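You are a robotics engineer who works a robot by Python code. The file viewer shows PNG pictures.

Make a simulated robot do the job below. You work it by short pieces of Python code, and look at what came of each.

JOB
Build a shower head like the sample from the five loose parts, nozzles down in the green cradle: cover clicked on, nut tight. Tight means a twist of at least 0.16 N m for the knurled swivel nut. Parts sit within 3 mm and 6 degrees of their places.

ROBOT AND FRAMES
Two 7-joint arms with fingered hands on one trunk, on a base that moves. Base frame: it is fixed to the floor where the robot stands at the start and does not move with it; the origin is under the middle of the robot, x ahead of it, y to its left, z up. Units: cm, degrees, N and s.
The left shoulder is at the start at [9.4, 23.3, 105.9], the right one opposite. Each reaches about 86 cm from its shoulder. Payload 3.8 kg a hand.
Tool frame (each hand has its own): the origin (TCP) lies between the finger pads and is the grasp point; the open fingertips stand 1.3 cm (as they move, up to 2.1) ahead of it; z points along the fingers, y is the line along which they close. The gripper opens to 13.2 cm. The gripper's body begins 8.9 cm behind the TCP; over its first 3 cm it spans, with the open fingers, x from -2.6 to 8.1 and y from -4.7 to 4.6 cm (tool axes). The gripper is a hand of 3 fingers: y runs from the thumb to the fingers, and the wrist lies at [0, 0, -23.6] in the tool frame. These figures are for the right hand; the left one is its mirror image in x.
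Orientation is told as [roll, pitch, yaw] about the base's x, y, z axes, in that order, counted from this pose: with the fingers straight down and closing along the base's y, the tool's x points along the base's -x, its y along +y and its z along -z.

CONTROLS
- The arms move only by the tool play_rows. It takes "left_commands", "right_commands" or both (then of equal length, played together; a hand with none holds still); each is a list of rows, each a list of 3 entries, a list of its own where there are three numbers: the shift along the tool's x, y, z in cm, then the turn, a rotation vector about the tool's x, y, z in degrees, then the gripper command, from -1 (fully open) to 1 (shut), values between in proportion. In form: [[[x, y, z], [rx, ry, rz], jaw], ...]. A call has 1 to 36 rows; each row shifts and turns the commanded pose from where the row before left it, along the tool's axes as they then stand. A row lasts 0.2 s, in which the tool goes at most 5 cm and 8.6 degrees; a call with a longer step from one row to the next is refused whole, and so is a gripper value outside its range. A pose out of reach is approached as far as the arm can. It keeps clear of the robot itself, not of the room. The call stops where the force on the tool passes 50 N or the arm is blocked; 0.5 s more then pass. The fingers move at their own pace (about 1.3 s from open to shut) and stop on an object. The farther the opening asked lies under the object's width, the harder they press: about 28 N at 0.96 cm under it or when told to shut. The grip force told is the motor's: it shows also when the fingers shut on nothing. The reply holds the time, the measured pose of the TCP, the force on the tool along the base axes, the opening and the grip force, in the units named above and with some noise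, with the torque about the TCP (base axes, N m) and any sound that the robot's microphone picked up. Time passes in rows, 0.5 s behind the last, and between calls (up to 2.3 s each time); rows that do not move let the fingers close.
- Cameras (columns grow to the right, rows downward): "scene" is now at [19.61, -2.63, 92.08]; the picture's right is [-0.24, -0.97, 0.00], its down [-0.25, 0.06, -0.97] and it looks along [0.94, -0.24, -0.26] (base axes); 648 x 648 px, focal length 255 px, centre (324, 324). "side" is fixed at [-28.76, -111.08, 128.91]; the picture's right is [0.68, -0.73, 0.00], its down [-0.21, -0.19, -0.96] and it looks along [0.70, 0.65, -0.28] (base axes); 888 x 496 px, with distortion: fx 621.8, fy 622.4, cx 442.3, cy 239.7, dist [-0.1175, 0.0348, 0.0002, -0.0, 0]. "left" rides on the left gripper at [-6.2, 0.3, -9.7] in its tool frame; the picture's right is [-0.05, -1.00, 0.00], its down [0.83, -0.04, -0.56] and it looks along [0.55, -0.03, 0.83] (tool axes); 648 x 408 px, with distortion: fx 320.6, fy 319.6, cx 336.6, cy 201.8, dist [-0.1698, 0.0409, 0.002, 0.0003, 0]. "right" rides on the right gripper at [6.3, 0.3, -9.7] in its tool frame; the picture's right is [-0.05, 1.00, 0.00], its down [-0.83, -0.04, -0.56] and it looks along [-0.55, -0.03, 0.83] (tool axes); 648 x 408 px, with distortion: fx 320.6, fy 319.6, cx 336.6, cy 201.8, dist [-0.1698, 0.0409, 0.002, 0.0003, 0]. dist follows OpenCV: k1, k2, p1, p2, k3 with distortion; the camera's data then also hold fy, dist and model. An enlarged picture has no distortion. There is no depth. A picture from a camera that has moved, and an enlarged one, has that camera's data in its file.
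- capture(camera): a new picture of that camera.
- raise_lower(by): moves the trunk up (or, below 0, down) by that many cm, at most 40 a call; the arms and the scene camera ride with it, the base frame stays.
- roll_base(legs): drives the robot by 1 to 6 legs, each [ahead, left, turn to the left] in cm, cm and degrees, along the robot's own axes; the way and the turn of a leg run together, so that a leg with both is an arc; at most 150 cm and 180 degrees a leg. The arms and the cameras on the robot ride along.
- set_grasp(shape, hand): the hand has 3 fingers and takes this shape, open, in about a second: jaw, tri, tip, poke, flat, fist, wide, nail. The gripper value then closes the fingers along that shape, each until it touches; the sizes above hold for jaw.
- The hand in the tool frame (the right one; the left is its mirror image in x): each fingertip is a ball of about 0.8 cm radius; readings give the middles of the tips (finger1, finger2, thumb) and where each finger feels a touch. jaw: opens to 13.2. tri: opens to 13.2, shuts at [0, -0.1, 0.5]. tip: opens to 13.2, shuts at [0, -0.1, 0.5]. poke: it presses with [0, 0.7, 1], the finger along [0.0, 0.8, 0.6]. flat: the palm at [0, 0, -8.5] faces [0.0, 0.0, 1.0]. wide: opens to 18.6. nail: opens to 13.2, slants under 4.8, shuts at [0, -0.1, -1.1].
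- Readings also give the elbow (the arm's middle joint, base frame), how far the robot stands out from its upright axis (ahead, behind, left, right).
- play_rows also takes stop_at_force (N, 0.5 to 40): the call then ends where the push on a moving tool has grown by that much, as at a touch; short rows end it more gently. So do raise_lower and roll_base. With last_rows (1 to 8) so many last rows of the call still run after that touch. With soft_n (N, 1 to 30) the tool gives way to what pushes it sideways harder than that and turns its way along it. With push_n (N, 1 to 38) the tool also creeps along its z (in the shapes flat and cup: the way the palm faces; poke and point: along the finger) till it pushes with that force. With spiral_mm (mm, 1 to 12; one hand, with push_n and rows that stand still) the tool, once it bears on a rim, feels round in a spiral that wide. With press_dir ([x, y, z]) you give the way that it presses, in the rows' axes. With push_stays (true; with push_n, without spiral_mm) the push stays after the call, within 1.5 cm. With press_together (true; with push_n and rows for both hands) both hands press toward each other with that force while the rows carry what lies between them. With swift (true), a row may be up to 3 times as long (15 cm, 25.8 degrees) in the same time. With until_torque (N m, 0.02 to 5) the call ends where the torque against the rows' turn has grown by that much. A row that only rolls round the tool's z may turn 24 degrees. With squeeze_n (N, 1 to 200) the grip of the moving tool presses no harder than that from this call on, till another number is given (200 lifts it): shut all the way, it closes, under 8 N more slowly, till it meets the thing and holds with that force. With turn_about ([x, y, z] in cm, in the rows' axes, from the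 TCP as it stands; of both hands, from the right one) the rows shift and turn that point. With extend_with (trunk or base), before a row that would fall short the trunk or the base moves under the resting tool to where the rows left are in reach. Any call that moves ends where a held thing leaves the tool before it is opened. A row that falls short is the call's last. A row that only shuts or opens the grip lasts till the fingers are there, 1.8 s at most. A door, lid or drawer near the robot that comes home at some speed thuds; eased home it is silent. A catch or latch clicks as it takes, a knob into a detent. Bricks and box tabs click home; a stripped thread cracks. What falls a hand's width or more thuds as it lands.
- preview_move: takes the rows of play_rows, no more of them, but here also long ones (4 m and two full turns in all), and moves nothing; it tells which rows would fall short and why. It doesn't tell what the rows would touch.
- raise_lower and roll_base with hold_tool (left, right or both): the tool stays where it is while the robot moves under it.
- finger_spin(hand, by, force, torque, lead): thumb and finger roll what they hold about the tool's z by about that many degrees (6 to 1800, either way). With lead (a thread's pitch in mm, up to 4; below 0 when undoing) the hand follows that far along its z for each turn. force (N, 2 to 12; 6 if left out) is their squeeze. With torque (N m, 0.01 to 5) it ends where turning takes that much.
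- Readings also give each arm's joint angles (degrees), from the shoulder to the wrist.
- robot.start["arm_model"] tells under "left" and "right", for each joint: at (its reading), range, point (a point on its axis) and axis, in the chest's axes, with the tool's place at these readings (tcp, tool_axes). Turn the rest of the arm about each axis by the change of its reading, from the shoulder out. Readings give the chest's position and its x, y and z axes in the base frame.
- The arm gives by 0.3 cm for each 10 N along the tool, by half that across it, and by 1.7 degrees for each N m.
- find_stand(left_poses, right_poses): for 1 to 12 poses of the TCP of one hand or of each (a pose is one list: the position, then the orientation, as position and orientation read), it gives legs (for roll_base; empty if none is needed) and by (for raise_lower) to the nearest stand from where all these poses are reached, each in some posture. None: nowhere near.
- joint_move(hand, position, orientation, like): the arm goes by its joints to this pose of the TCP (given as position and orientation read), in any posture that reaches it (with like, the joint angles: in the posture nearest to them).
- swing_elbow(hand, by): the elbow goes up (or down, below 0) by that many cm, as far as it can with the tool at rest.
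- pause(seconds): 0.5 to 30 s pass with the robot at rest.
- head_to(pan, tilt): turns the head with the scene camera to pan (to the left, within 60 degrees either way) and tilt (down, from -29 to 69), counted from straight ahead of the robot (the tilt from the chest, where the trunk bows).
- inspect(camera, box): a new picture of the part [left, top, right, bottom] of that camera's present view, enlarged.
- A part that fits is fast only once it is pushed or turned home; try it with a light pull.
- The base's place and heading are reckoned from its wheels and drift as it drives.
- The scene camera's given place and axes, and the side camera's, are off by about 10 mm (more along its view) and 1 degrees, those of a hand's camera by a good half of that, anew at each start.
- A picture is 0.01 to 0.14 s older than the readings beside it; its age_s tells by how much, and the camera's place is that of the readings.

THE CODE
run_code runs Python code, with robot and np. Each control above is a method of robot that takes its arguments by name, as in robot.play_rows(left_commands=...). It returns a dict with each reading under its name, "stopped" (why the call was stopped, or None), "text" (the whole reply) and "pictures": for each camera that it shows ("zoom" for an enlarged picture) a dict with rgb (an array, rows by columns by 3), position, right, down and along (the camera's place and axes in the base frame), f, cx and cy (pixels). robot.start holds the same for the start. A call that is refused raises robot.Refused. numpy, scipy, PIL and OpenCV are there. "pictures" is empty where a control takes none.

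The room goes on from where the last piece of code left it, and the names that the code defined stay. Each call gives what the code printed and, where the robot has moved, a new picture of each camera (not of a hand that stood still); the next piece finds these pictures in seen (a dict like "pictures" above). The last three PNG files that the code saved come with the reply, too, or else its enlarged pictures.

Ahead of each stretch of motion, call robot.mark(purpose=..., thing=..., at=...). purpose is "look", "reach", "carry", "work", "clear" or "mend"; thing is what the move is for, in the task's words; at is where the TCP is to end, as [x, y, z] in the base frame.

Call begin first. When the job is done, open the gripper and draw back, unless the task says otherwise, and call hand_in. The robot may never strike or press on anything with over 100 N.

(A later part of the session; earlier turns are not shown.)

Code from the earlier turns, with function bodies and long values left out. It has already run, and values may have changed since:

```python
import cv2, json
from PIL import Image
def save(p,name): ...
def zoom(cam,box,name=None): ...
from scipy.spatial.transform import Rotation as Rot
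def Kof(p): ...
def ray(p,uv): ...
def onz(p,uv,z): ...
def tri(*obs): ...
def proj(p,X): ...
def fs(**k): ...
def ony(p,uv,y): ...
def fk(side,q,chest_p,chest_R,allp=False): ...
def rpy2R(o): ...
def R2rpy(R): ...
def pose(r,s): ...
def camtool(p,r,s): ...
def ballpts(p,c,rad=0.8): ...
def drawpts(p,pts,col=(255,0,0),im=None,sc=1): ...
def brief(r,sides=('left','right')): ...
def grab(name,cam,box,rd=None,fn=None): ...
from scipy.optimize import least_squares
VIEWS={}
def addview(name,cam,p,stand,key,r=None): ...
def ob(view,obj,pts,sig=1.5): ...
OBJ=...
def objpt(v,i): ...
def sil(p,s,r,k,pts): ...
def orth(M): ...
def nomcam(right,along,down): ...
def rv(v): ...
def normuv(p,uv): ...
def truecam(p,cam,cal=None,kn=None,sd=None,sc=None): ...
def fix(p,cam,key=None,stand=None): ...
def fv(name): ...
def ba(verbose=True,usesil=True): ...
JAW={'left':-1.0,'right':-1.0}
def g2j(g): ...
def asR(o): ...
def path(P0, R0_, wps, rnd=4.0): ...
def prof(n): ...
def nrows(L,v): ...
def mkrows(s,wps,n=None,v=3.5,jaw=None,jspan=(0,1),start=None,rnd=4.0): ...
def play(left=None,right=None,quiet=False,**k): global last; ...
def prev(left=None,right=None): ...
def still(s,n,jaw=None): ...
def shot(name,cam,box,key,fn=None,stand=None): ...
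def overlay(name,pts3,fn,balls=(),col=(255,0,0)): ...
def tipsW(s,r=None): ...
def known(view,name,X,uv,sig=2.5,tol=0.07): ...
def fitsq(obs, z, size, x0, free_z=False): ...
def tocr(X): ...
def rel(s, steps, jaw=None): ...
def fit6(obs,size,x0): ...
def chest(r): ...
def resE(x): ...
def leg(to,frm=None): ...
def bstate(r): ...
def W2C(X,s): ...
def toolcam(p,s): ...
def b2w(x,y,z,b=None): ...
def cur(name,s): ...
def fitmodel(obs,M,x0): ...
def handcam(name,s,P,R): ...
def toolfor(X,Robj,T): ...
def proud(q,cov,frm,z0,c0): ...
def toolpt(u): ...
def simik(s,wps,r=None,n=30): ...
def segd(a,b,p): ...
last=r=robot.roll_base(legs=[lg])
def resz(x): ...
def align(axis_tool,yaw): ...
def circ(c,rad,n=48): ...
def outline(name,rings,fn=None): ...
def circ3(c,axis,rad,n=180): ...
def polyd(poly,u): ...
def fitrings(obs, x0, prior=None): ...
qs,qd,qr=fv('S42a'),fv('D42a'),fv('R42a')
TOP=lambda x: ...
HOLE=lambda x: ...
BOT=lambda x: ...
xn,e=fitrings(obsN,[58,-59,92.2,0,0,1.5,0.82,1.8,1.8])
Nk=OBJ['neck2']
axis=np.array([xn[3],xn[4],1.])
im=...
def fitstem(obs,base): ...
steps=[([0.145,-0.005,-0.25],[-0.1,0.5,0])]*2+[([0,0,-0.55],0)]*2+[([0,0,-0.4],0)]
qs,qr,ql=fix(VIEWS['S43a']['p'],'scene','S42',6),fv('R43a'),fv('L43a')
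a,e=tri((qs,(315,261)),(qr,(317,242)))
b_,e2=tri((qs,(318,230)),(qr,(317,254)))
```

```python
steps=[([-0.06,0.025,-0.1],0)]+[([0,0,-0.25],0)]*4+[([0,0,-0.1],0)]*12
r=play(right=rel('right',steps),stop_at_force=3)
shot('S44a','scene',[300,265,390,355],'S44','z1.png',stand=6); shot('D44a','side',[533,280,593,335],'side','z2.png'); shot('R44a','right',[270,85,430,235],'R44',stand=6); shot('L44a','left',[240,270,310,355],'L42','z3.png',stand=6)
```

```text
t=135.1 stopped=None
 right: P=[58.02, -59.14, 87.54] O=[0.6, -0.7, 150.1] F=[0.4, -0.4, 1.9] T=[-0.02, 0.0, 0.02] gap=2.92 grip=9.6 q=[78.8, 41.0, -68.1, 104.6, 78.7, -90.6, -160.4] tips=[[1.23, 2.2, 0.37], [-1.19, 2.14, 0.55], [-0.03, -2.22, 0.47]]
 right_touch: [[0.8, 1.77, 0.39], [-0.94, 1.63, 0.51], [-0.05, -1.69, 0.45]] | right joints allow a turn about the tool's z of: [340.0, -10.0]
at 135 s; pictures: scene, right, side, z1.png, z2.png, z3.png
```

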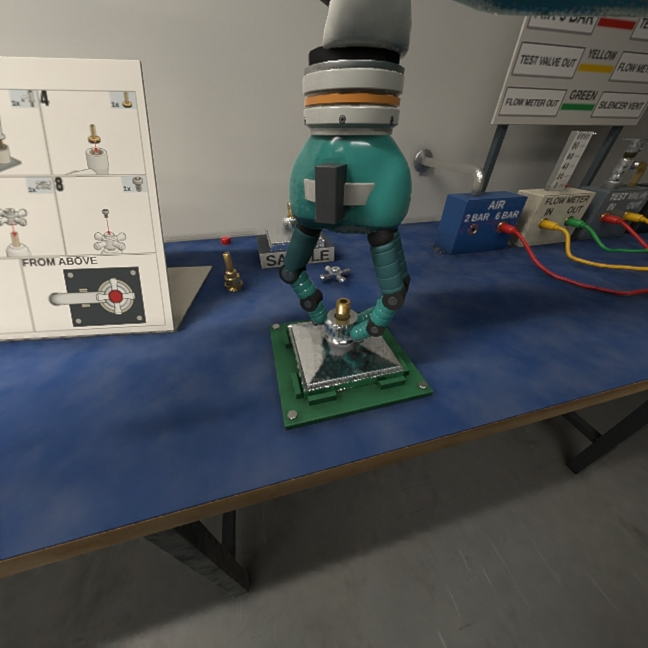

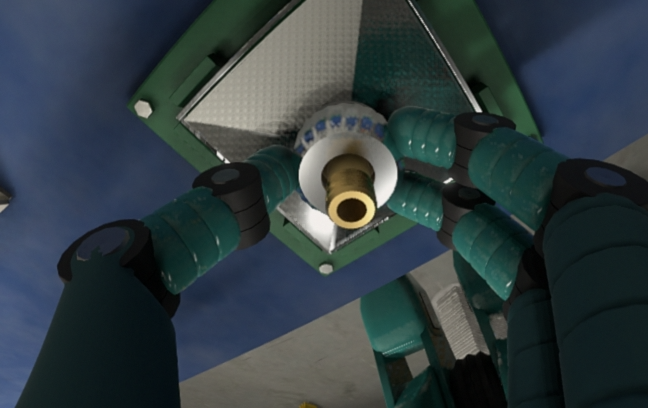

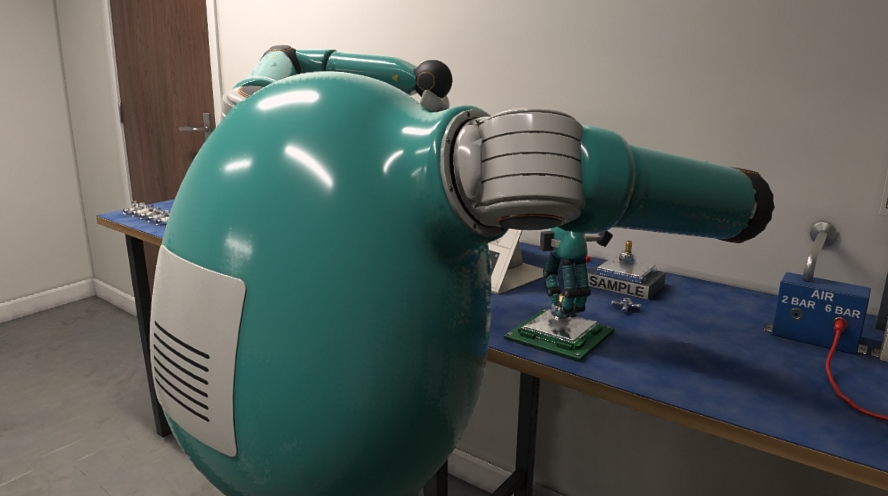

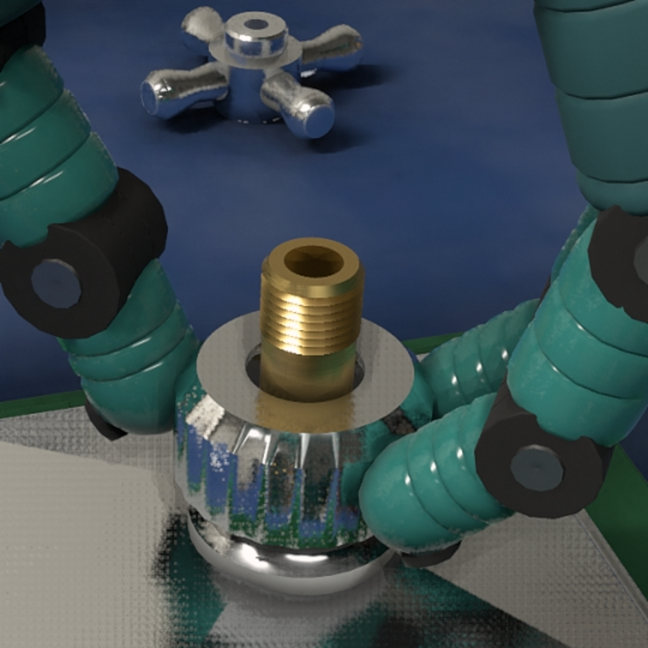

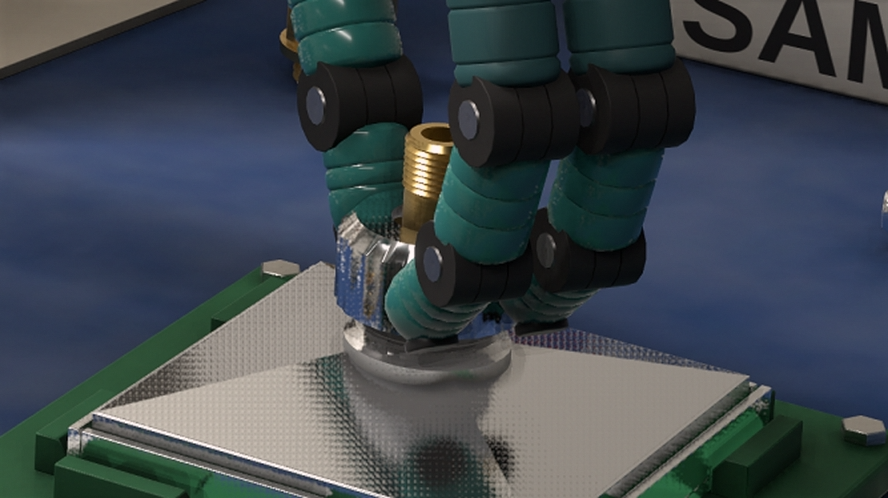

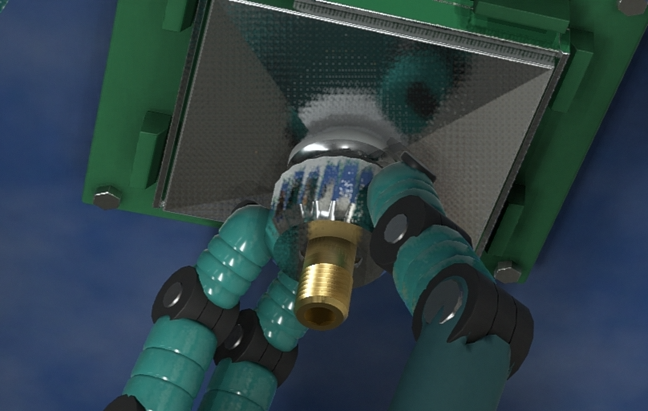

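```python
qs,qr,ql=fix(VIEWS['S44a']['p'],'scene','S42',6),fv('R44a'),fv('L44a')
def height(q,uv,xy):
    s=least_squares(lambda z:proj(q,[xy[0],xy[1],z[0]])[0]-uv,[88.]); return s.x[0],np.round(s.fun,1)
print('mine: stem top',height(qs,(314,261),Nk[:2]),'nut top',height(qs,(305,371),Nk[:2]))
shot('S44b','scene',[272,192,312,242],'S44','z1.png',stand=6); shot('D44b','side',[610,236,646,270],'side','z2.png')
print(OBJ['samptop'])
```

```text
mine: stem top (np.float64(89.66312771647348), array([-1.8, -0.1])) nut top (np.float64(87.85648585248825), array([0.4, 0. ]))
[ 88.53 -55.85  91.9 ]
at 135 s; pictures: z1.png, z2.png
```

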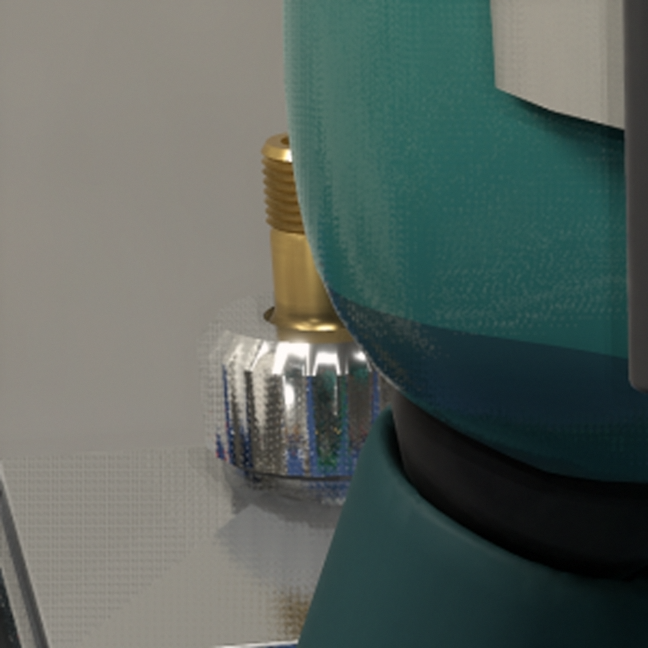

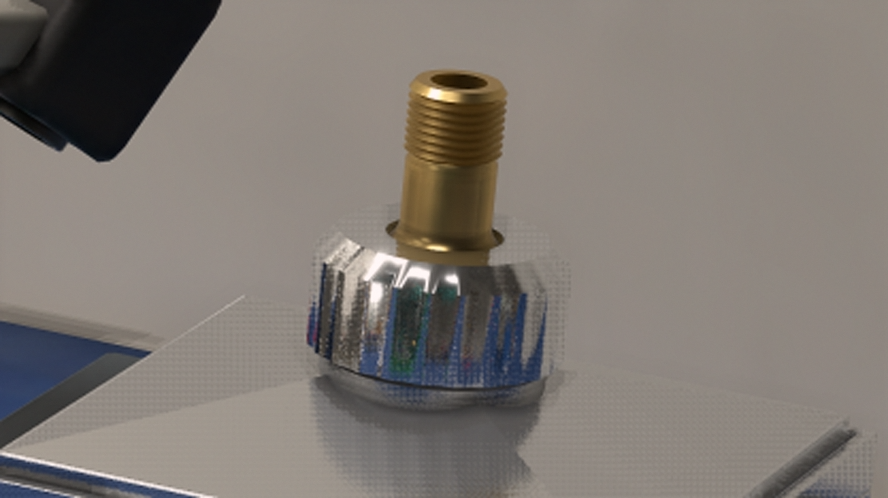

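```python
q=fv('D44b'); X=OBJ['samptop']; print('sample',height(q,(458,80),X[:2]),height(q,(445,234),X[:2]))
P,R=pose(last,'right')
robot.mark(purpose="work", thing="the knurled swivel nut (screw it on)", at=(P-[0,0,0.2]).round(1).tolist())
lev=(R.T@np.array([-0.6,0.7,0])).round(3).tolist(); j=JAW['right']
angs=[6,10,14]+[16]*17+[10,6]
rows=[[[0,0,0],[lev[0],lev[1],2],j]]+[[[0,0,0],[0,0,a],j] for a in angs]; print(sum(angs)+2)
r=play(right=rows,push_n=3,until_torque=0.08,turn_about=[0,0.17,0.4])
shot('S45a','scene',[300,265,390,355],'S45','z1.png',stand=6); shot('D45a','side',[533,280,593,335],'side','z2.png'); shot('L45a','left',[240,270,310,355],'L42','z3.png',stand=6)
```

```text
sample (np.float64(91.8806767332305), array([1.4, 0.1])) (np.float64(89.54209935719965), array([0., 0.]))
320
t=140.8 stopped=None
 right: P=[57.93, -59.07, 87.42] O=[0.7, -1.8, -170.3] F=[0.3, -0.9, 2.9] T=[0.03, 0.04, 0.07] gap=2.96 grip=9.6 q=[59.3, 25.6, -40.7, 102.9, 58.1, -116.4, 149.9] tips=[[1.23, 2.2, 0.37], [-1.19, 2.14, 0.55], [-0.03, -2.22, 0.47]]
 right_touch: [[0.8, 1.75, 0.41], [-0.87, 1.56, 0.64], [-0.04, -1.62, 0.31]] | right joints allow a turn about the tool's z of: [20.0, -330.0]
at 141 s; pictures: scene, right, side, z1.png, z2.png, z3.png
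```

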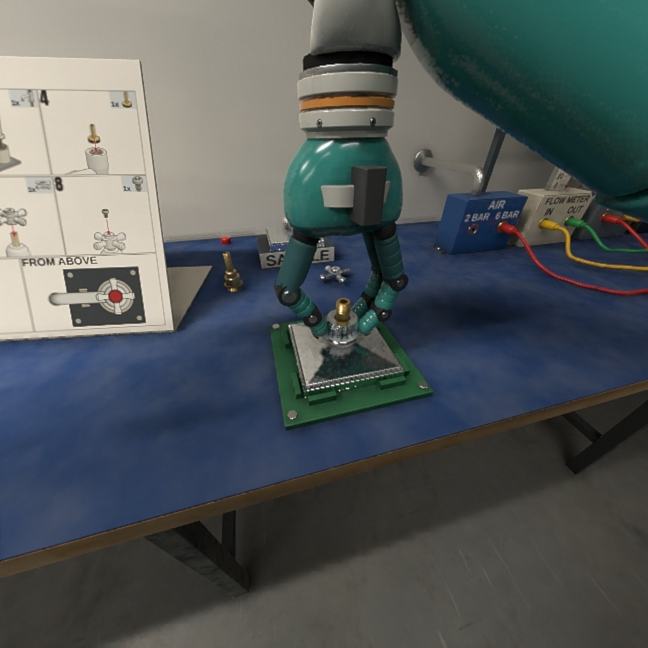

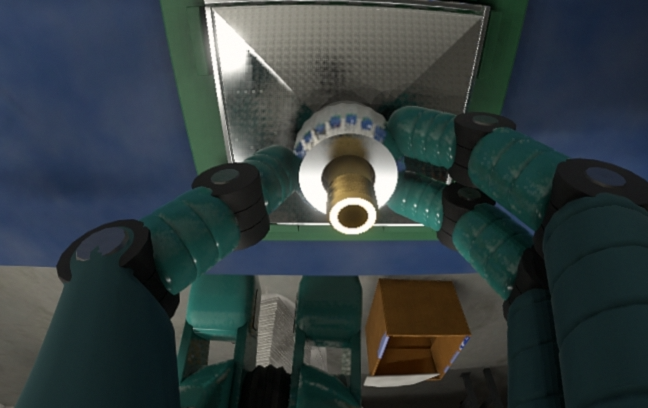

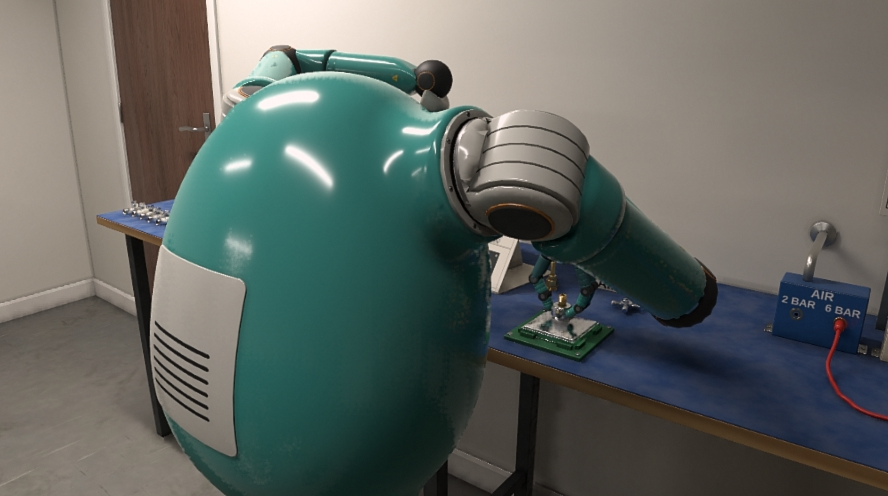

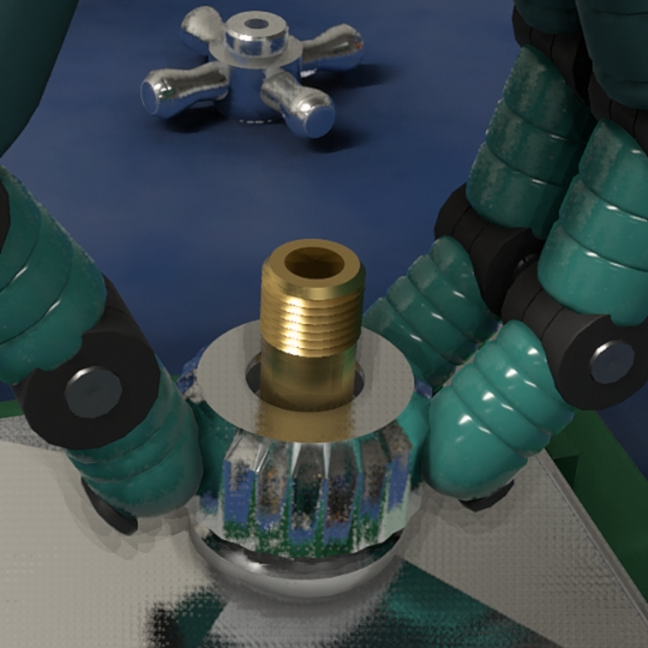

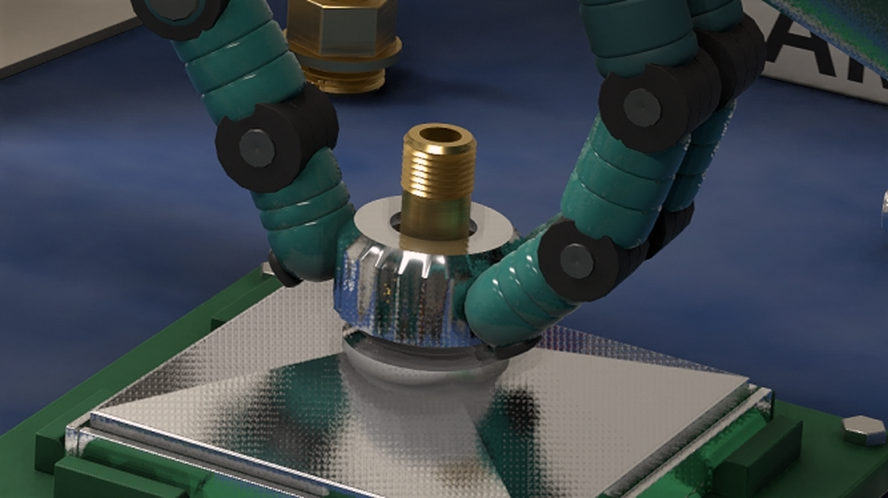

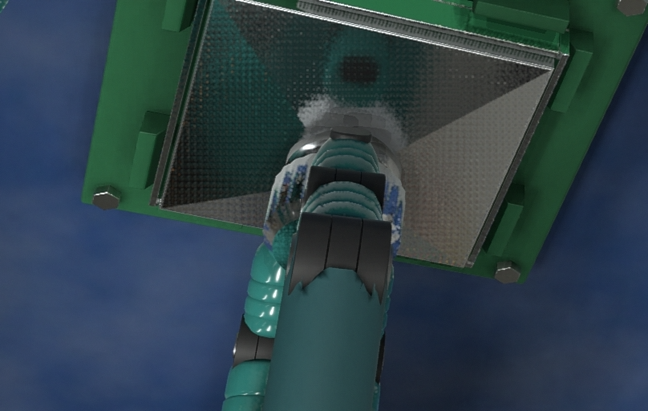

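```python
print(last['right_elbow'],last['chest position'],last['trunk travel left (down, up)'])
def simroll(q0,total,r=None,step=8):
    r=r or last; cp,cR=chest(r); qj=np.array(q0,float); P0,R0_=fk('right',qj,cp,cR); out=[]
    for a in np.arange(step,abs(total)+0.1,step)*np.sign(total):
        Rt=R0_@rv([0,0,a])
        for it in range(3):
            P_,R_=fk('right',qj,cp,cR); e=np.r_[P0-P_,20*Rot.from_matrix(Rt@R_.T).as_rotvec()]; J=np.zeros((6,7))
            for k in range(7):
                q2=qj.copy();q2[k]+=0.01;P2,R2=fk('right',q2,cp,cR);J[:,k]=np.r_[P2-P_,20*Rot.from_matrix(R2@R_.T).as_rotvec()]/0.01
            qj=qj+np.linalg.pinv(J)@e
        out.append((a,qj.copy(),fk('right',qj,cp,cR,True)[2][3]))
    return out
for o in simroll([78.8,41.0,-68.1,104.6,78.7,-90.6,-160.4],320)[4::5]: print(o)
print()
for o in simroll(last['right_joint angles'],-320)[4::5]: print(o)
```

```text
[46.27, -83.9, 99.78] [15.79, -53.41, 117.62] [-47.1, 1.0]
(np.float64(40.0), array([  76.81,   40.17,  -65.49,  104.55,   77.2 ,  -92.81, -120.88]), array([ 50.17, -87.74, 110.67]))
(np.float64(80.0), array([ 74.6 ,  39.1 , -62.56, 104.49,  75.45, -95.33, -81.49]), array([ 49.88, -87.6 , 109.45]))
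(np.float64(120.0), array([ 72.13,  37.74, -59.26, 104.41,  73.36, -98.22, -42.31]), array([ 49.5 , -87.36, 108.07]))
(np.float64(160.0), array([  69.39,   35.97,  -55.53,  104.3 ,   70.84, -101.54,   -3.41]), array([ 49.03, -86.97, 106.49]))
(np.float64(200.0), array([  66.36,   33.68,  -51.3 ,  104.17,   67.73, -105.38,   35.09]), array([ 48.42, -86.38, 104.69]))
(np.float64(240.0), array([  63.03,   30.69,  -46.52,  104.02,   63.78, -109.81,   72.98]), array([ 47.63, -85.5 , 102.65]))
(np.float64(280.0), array([  59.43,   26.79,  -41.14,  103.84,   58.65, -114.88,  109.95]), array([ 46.61, -84.19, 100.4 ]))
(np.float64(320.0), array([  55.7 ,   21.76,  -35.15,  103.64,   51.83, -120.5 ,  145.52]), array([ 45.3 , -82.31,  98.01]))

(np.float64(-40.0), array([  63.01,   29.69,  -46.32,  103.08,   63.64, -111.12,  113.13]), array([ 47.66, -84.98, 102.44]))
(np.float64(-80.0), array([  66.44,   32.79,  -51.26,  103.24,   67.84, -106.54,   75.33]), array([ 48.5 , -85.91, 104.53]))
(np.float64(-120.0), array([  69.52,   35.13,  -55.57,  103.37,   71.11, -102.62,   36.86]), array([ 49.13, -86.52, 106.36]))
(np.float64(-160.0), array([ 72.29,  36.91, -59.35, 103.48,  73.72, -99.25,  -2.04]), array([ 49.62, -86.91, 107.95]))
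(np.float64(-200.0), array([ 74.75,  38.28, -62.66, 103.56,  75.87, -96.35, -41.24]), array([ 50.  , -87.16, 109.34]))
(np.float64(-240.0), array([ 76.94,  39.34, -65.57, 103.63,  77.66, -93.83, -80.64]), array([ 50.3 , -87.3 , 110.55]))
(np.float64(-280.0), array([  78.89,   40.16,  -68.13,  103.68,   79.17,  -91.65, -120.19]), array([ 50.54, -87.37, 111.6 ]))
(np.float64(-320.0), array([  80.62,   40.8 ,  -70.4 ,  103.71,   80.47,  -89.74, -159.84]), array([ 50.73, -87.39, 112.52]))
at 141 s; pictures: none, as the robot has not moved
```

```python
NC=[0,0.17,0.4]
def ramp(total,vmax):
    n=nrows(abs(total),vmax); return (np.diff(np.r_[0,prof(n)])*total).round(3).tolist()
def rewind(total,sq=10):
    jo=g2j(4.3)
    rows=[[[0,0,0],[0,0,0],jo]]+[[[0,0,0],[0,0,-a],jo] for a in ramp(total,23)]
    r=play(right=rows,turn_about=NC); return r
def regrip(sq=10):
    return play(right=still('right',1,g2j(2.0)),squeeze_n=sq)
r=rewind(320)
shot('R46a','right',[240,70,460,250],'R46','z3.png',stand=6); shot('S46a','scene',[300,265,390,355],'S46','z1.png',stand=6); print(r['right_elbow'])
```

```text
t=145.8 stopped=None
 right: P=[58.02, -59.01, 87.33] O=[1.6, -0.9, 150.3] F=[-0.2, 0.4, 0.1] T=[0.02, 0.02, -0.01] gap=4.26 grip=0.0 q=[84.0, 41.8, -75.3, 103.3, 82.8, -85.5, -160.2] tips=[[1.16, 2.97, 0.56], [-1.25, 3.06, 0.57], [-0.04, -3.08, 0.36]]
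 right joints allow a turn about the tool's z of: [340.0, -10.0]
[50.86, -87.26, 114.2]
at 146 s; pictures: scene, right, side, z3.png, z1.png
```

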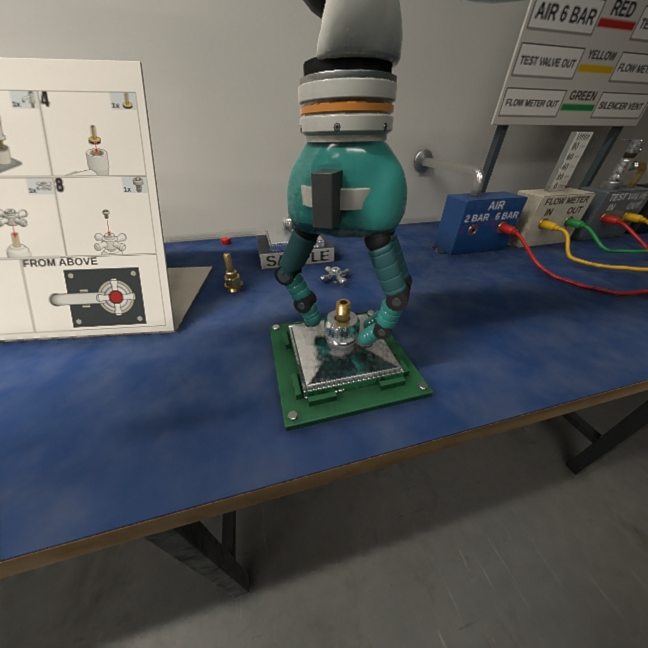

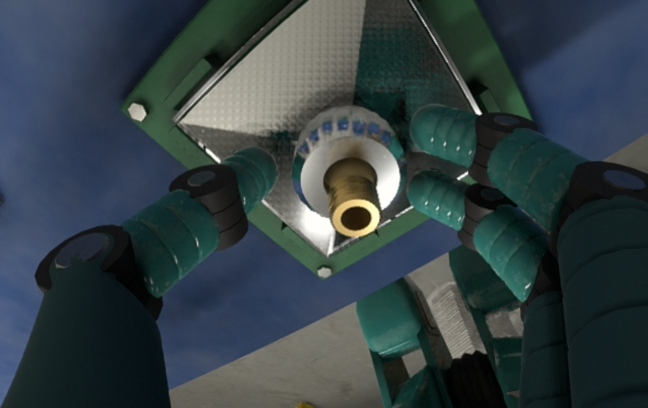

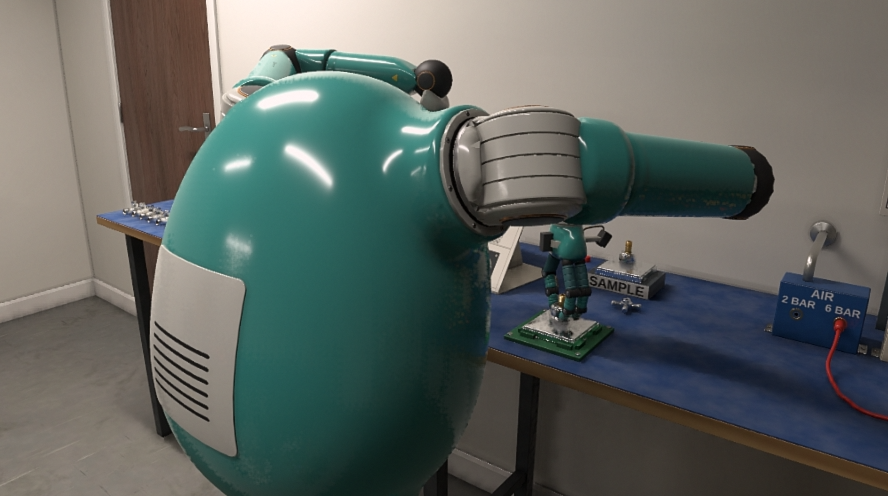

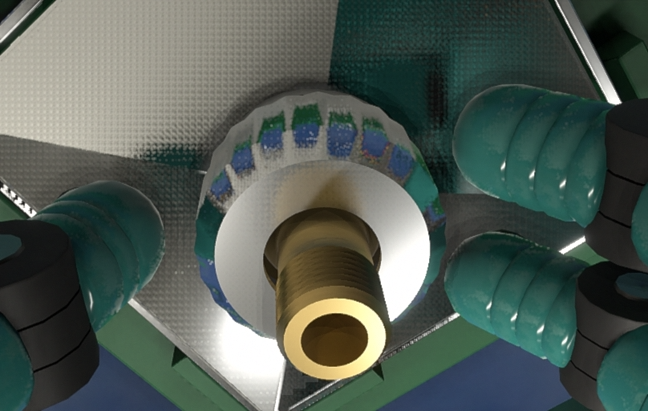

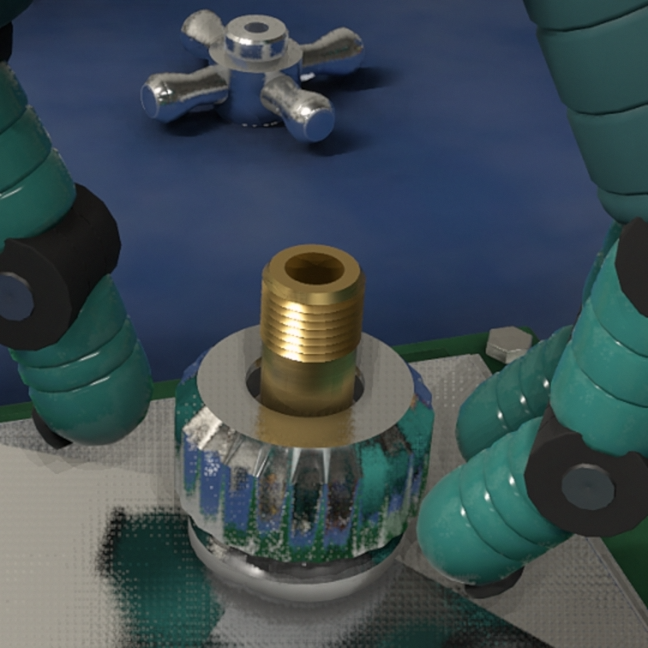

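```python
P,R=pose(last,'right'); tc=toolcam(VIEWS['R46a']['p'],'right')
nt=onz(tc,(322,259),P[2]-87.7); print('nut top in tool',nt, 'world',P+R@nt, 'neck',W2C(Nk,6))
Rv=rpy2R([0,0,150]); lev=np.degrees(Rot.from_matrix(R.T@Rv).as_rotvec())
cw=(P+R@nt)[:2]*0.5+W2C(Nk,6)[:2]*0.5
Pt=np.r_[cw,87.33]-Rv@[0,0.17,0]; d=R.T@(Pt-P); print(lev,d)
r=play(right=[[d.round(3).tolist(),lev.round(3).tolist(),g2j(3.6)],[[0,0,0],[0,0,0],g2j(2.0)]],squeeze_n=9)
def stroke(total,vmax=16,tq=0.08,push=2.5):
    j=JAW['right']; return play(right=[[[0,0,0],[0,0,a],j] for a in ramp(total,vmax)],push_n=push,until_torque=tq,turn_about=NC)
r=stroke(290); print(r['right_elbow'])
shot('S47a','scene',[300,265,390,355],'S47','z1.png',stand=6); shot('D47a','side',[533,280,593,335],'side','z2.png')
```

```text
nut top in tool [-0.15  0.17 -0.37] world [ 57.82 -59.07  87.71] neck [ 58.02 -59.25  86.85]
[1.6  0.9  0.31] [-0.01  0.01  0.  ]
t=147.0 stopped=None
 right: P=[58.0, -59.01, 87.28] O=[-0.1, -0.3, 149.9] F=[-1.2, -0.8, -1.0] T=[-0.02, -0.01, 0.01] gap=3.0 grip=6.3 q=[83.6, 42.8, -75.0, 105.4, 81.4, -84.5, -158.6] tips=[[1.2, 2.32, 0.5], [-1.21, 2.33, 0.42], [-0.04, -2.33, 0.44]]
 right_touch: [[0.9, 1.84, 0.54], [-0.93, 1.74, 0.49], [0.14, -1.67, 0.47]] | right joints allow a turn about the tool's z of: [340.0, -10.0]
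t=151.8 stopped=None
 right: P=[57.74, -59.05, 87.2] O=[-0.1, 0.1, -140.2] F=[1.5, -0.4, 2.1] T=[-0.02, -0.01, 0.02] gap=3.01 grip=9.0 q=[63.4, 32.2, -48.8, 105.3, 64.3, -107.3, 124.6] tips=[[1.2, 2.32, 0.5], [-1.15, 2.15, 0.47], [-0.04, -2.33, 0.44]]
 right_touch: [[0.91, 1.72, 0.57], [-0.89, 1.79, 0.46], [0.1, -1.58, 0.25]] | right joints allow a turn about the tool's z of: [50.0, -300.0]
[47.48, -86.32, 103.2]
at 152 s; pictures: scene, right, side, z1.png, z2.png
```

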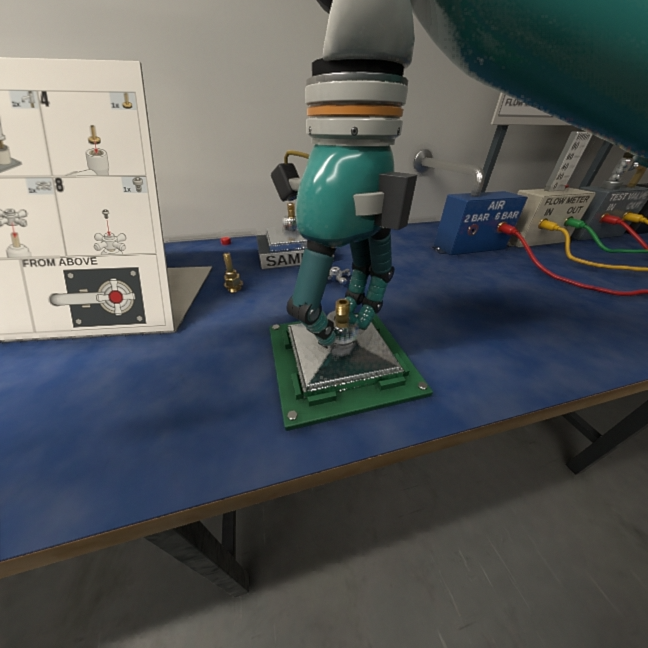

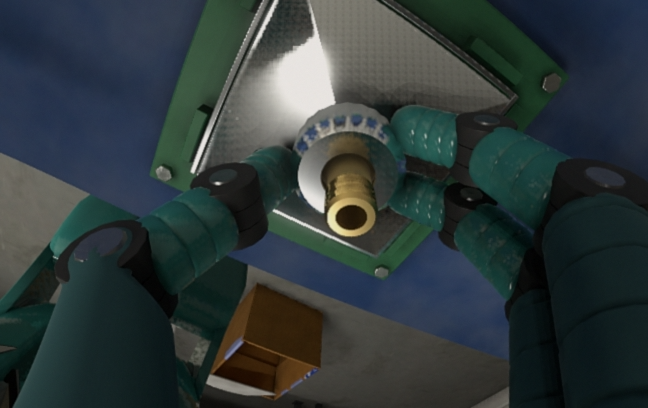

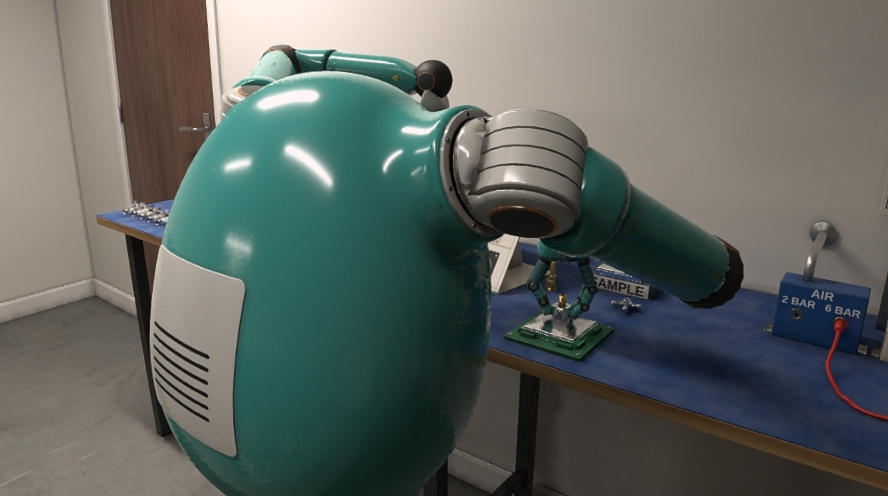

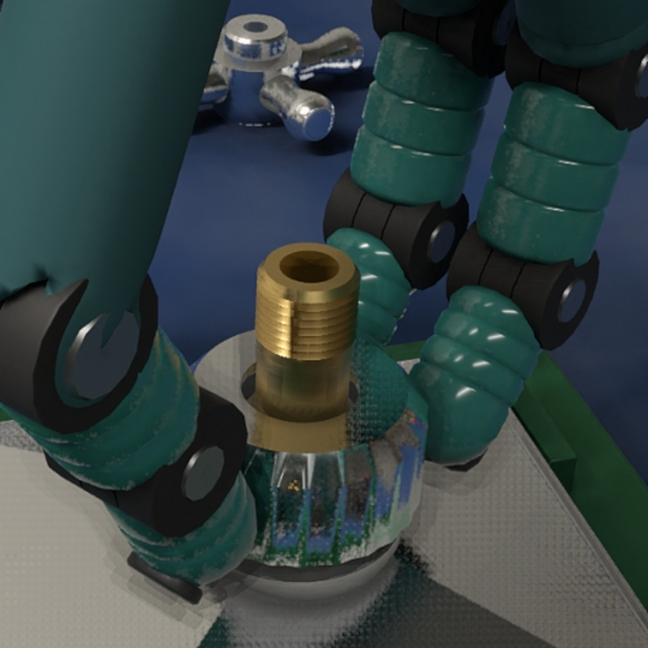

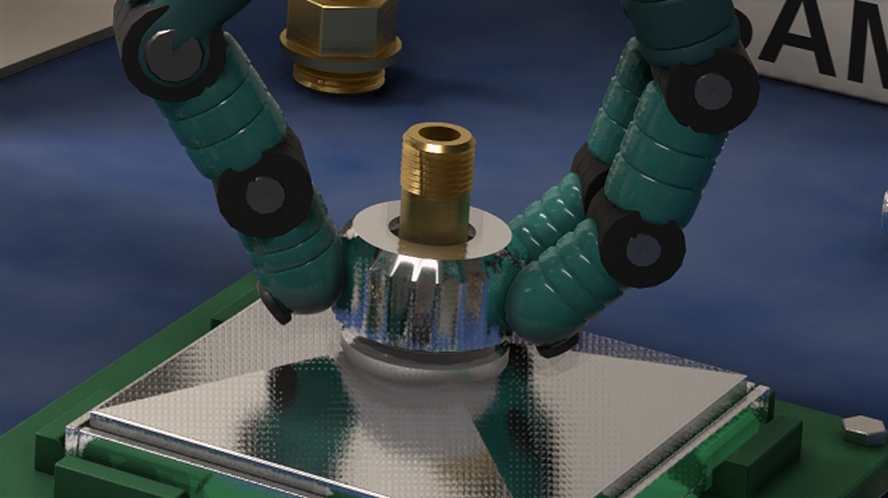

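```python
def cycle(back,fwd,sq=9,**k):
    jo=g2j(4.3)
    rows=[[[0,0,0],[0,0,0],jo]]+[[[0,0,0],[0,0,-a],jo] for a in ramp(back,23)]+[[[0,0,0],[0,0,0],g2j(2.0)]]
    r=play(right=rows,turn_about=NC,squeeze_n=sq)
    if r['stopped'] or not (2.6<r['right_finger_gap']<3.3): print('check grip'); return r
    return stroke(fwd,**k)
r=cycle(290,310); print(r['right_elbow'])
shot('S48a','scene',[300,265,390,355],'S48','z1.png',stand=6); shot('D48a','side',[533,280,593,335],'side','z2.png')
```

```text
t=157.7 stopped=None
 right: P=[58.16, -59.17, 87.1] O=[0.2, -0.3, 149.8] F=[1.1, 0.3, 0.0] T=[0.02, 0.01, -0.03] gap=2.93 grip=9.2 q=[84.2, 42.7, -76.0, 105.0, 81.7, -83.9, -158.6] tips=[[1.17, 2.18, 0.52], [-1.15, 2.15, 0.47], [-0.04, -2.33, 0.44]]
 right_touch: [[0.9, 1.59, 0.48], [-0.8, 1.79, 0.52], [-0.07, -1.64, 0.45]] | right joints allow a turn about the tool's z of: [340.0, -10.0]
t=162.7 stopped=None
 right: P=[57.89, -59.1, 86.92] O=[-0.3, -0.2, -160.4] F=[0.5, -0.2, 3.4] T=[-0.06, 0.02, 0.04] gap=2.93 grip=8.3 q=[62.2, 31.0, -47.1, 104.6, 62.9, -108.7, 143.5] tips=[[1.22, 2.1, 0.54], [-1.15, 2.15, 0.47], [-0.04, -2.33, 0.44]]
 right_touch: [[0.91, 1.6, 0.53], [-0.87, 1.7, 0.47], [-0.09, -1.6, 0.4]] | right joints allow a turn about the tool's z of: [30.0, -320.0]
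[46.97, -85.9, 102.24]
at 163 s; pictures: scene, right, side, z1.png, z2.png
```

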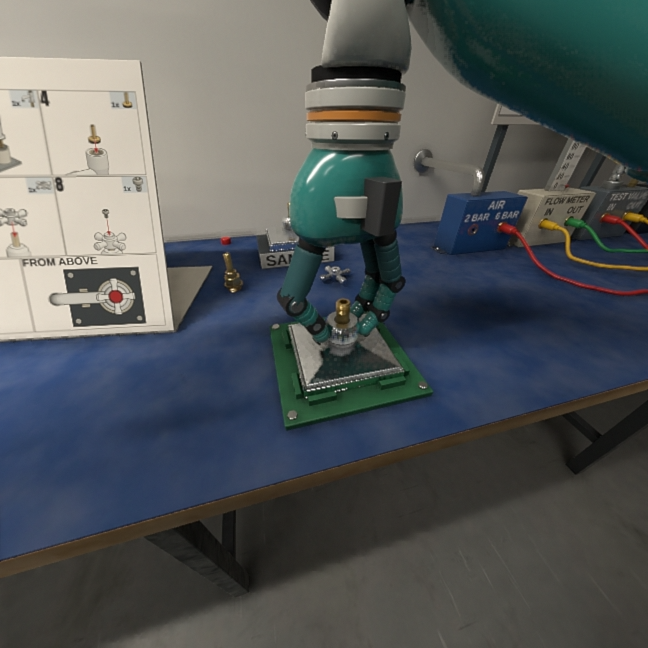

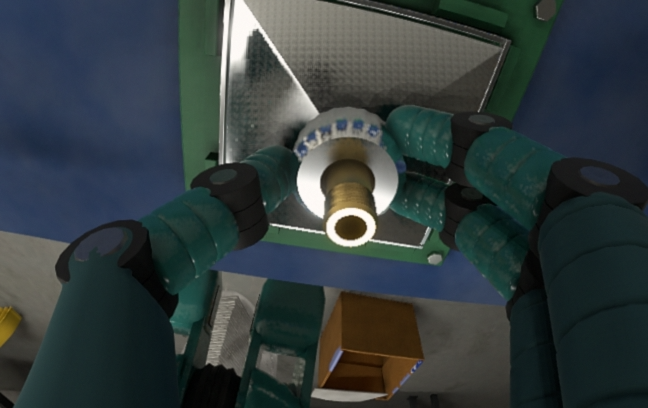

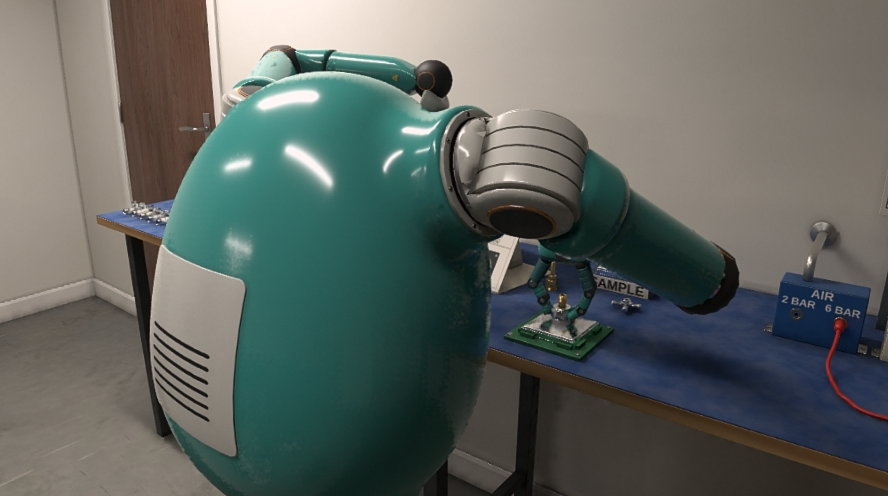

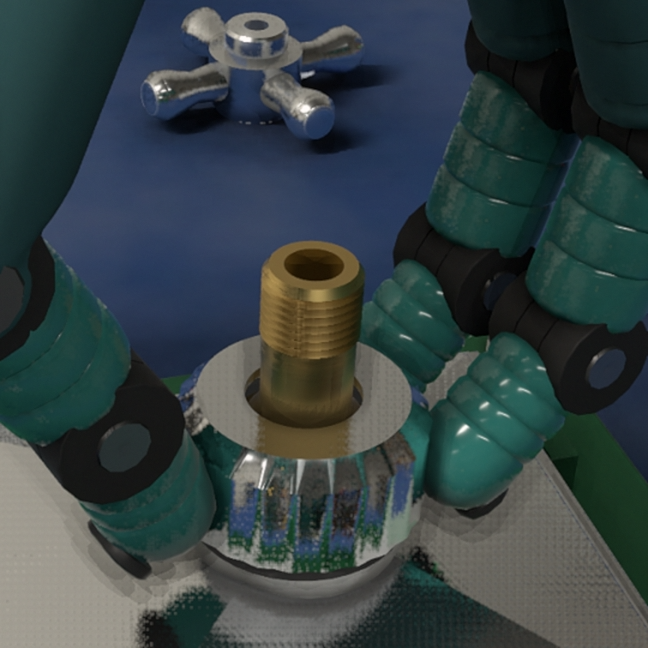

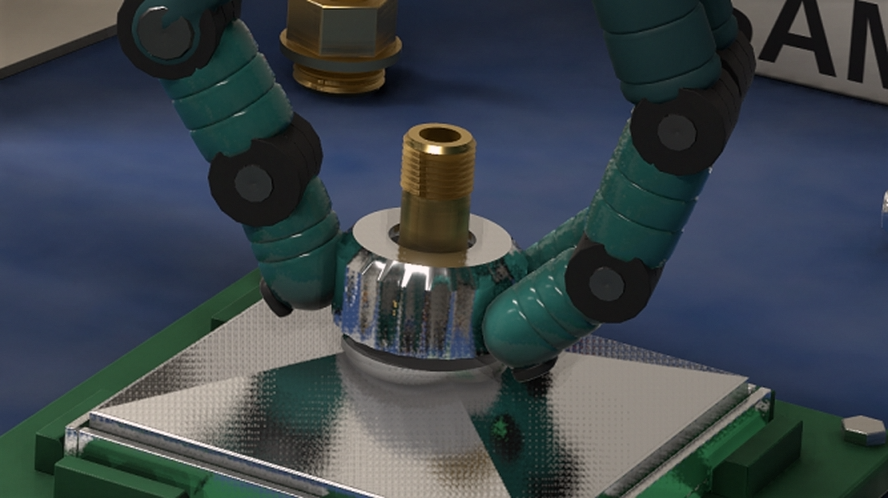

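```python
def cycle(back,fwd,sq=9,up=0.15,**k):
    jo=g2j(4.3); an=ramp(back,23)
    rows=[[[0,0,0],[0,0,0],jo],[[0,0,-up],[0,0,-an[0]],jo]]+[[[0,0,0],[0,0,-a],jo] for a in an[1:]]+[[[0,0,0],[0,0,0],g2j(2.0)]]
    r=play(right=rows,turn_about=NC,squeeze_n=sq)
    if r['stopped'] or not (2.6<r['right_finger_gap']<3.3): print('check grip'); return r
    return stroke(fwd,**k)
r=cycle(310,310,sq=8,vmax=12,tq=0.08); print(r['right_elbow'])
shot('S49a','scene',[300,265,390,355],'S49','z1.png',stand=6); shot('D49a','side',[533,280,593,335],'side','z2.png')
```

```text
t=168.9 stopped=None
 right: P=[58.02, -59.1, 86.97] O=[0.1, 0.0, 149.7] F=[0.7, -0.5, 0.5] T=[0.0, -0.04, 0.0] gap=3.08 grip=7.8 q=[85.4, 43.0, -77.7, 105.2, 82.2, -82.5, -158.1] tips=[[1.17, 2.21, 0.52], [-1.16, 2.27, 0.51], [-0.04, -2.33, 0.44]]
 right_touch: [[0.91, 1.65, 0.51], [-0.84, 1.74, 0.46], [-0.04, -1.71, 0.39]] | right joints allow a turn about the tool's z of: [340.0, -10.0]
t=175.1 stopped=None
 right: P=[57.85, -59.1, 86.8] O=[0.0, -0.1, -160.3] F=[0.8, 1.0, 1.0] T=[0.02, -0.08, 0.06] gap=2.98 grip=8.4 q=[64.1, 32.6, -49.9, 104.9, 64.8, -106.4, 144.9] tips=[[1.17, 2.21, 0.52], [-1.16, 2.27, 0.51], [-0.04, -2.33, 0.44]]
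 right_touch: [[1.01, 1.55, 0.46], [-0.83, 1.82, 0.48], [-0.13, -1.71, 0.46]] | right joints allow a turn about the tool's z of: [30.0, -320.0]
[47.68, -86.11, 103.45]
at 175 s; pictures: scene, side, z1.png, z2.png
```

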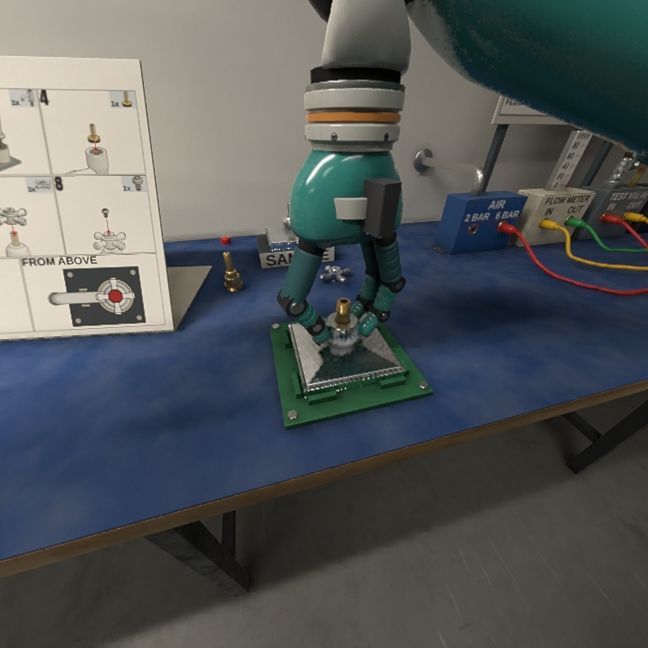

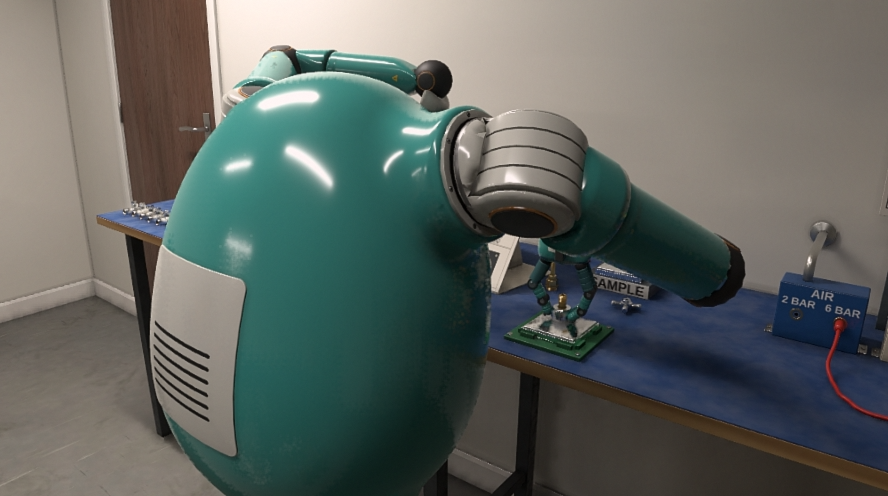

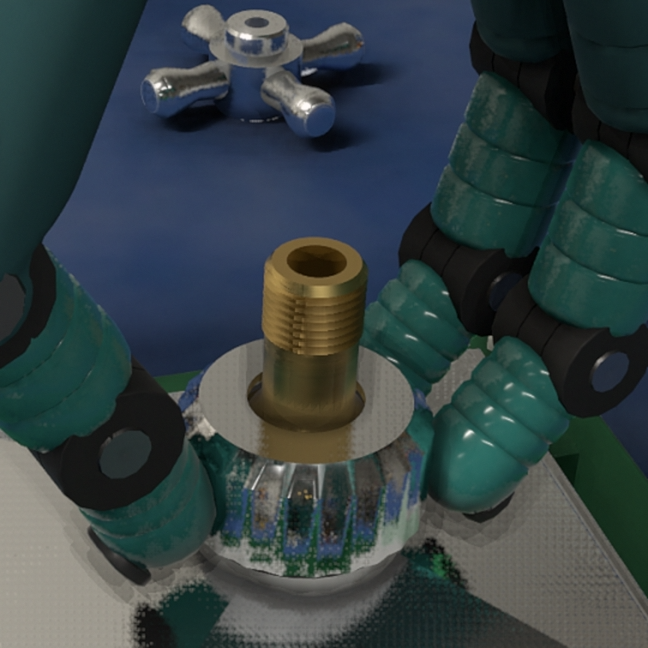

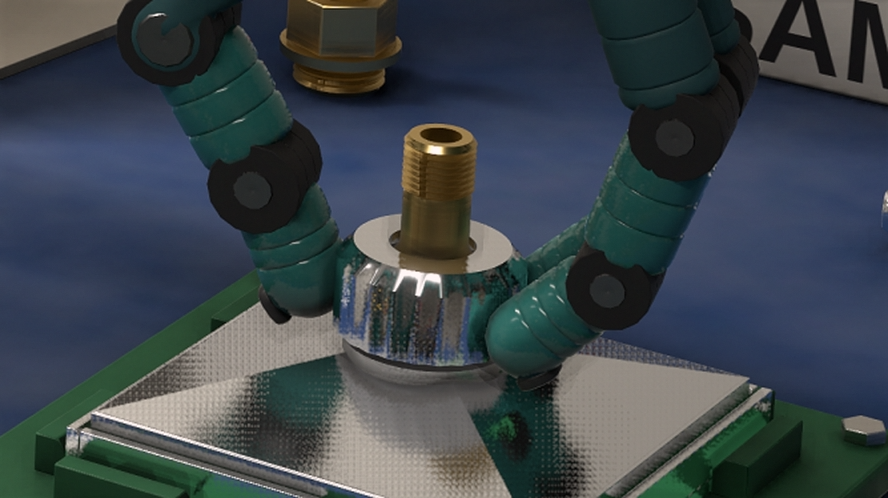

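```python
robot.mark(purpose="work", thing="the knurled swivel nut (tighten it)", at=[58.0,-59.1,86.8])
r=cycle(310,200,sq=13,up=0.1,vmax=6.2,tq=0.11); print(r['right_elbow'])
shot('S50a','scene',[300,265,390,355],'S50','z1.png',stand=6); shot('D50a','side',[533,280,593,335],'side','z2.png')
```

```text
t=181.2 stopped=None
 right: P=[58.14, -59.3, 86.85] O=[0.2, 0.0, 150.1] F=[-0.8, -1.3, 0.4] T=[0.0, 0.04, 0.0] gap=2.85 grip=12.9 q=[85.2, 42.9, -77.5, 105.1, 81.9, -82.6, -158.4] tips=[[1.17, 2.21, 0.52], [-1.15, 2.19, 0.48], [-0.02, -2.19, 0.41]]
 right_touch: [[0.76, 1.66, 0.5], [-0.93, 1.67, 0.45], [0.19, -1.55, 0.4]] | right joints allow a turn about the tool's z of: [340.0, -10.0]
t=188.7 stopped=None
 right: P=[57.84, -59.41, 86.59] O=[0.3, 0.1, -49.8] F=[-0.9, 0.2, 3.2] T=[0.04, -0.01, 0.15] gap=2.94 grip=13.3 q=[72.9, 39.3, -62.3, 105.8, 73.2, -94.9, 38.7] tips=[[1.17, 2.21, 0.52], [-1.15, 2.19, 0.48], [0.02, -2.22, 0.34]]
 right_touch: [[0.76, 1.76, 0.45], [-1.01, 1.74, 0.51], [0.14, -1.58, 0.39]] | right joints allow a turn about the tool's z of: [140.0, -210.0]
[49.46, -87.67, 108.45]
at 189 s; pictures: scene, right, side, z1.png, z2.png
```

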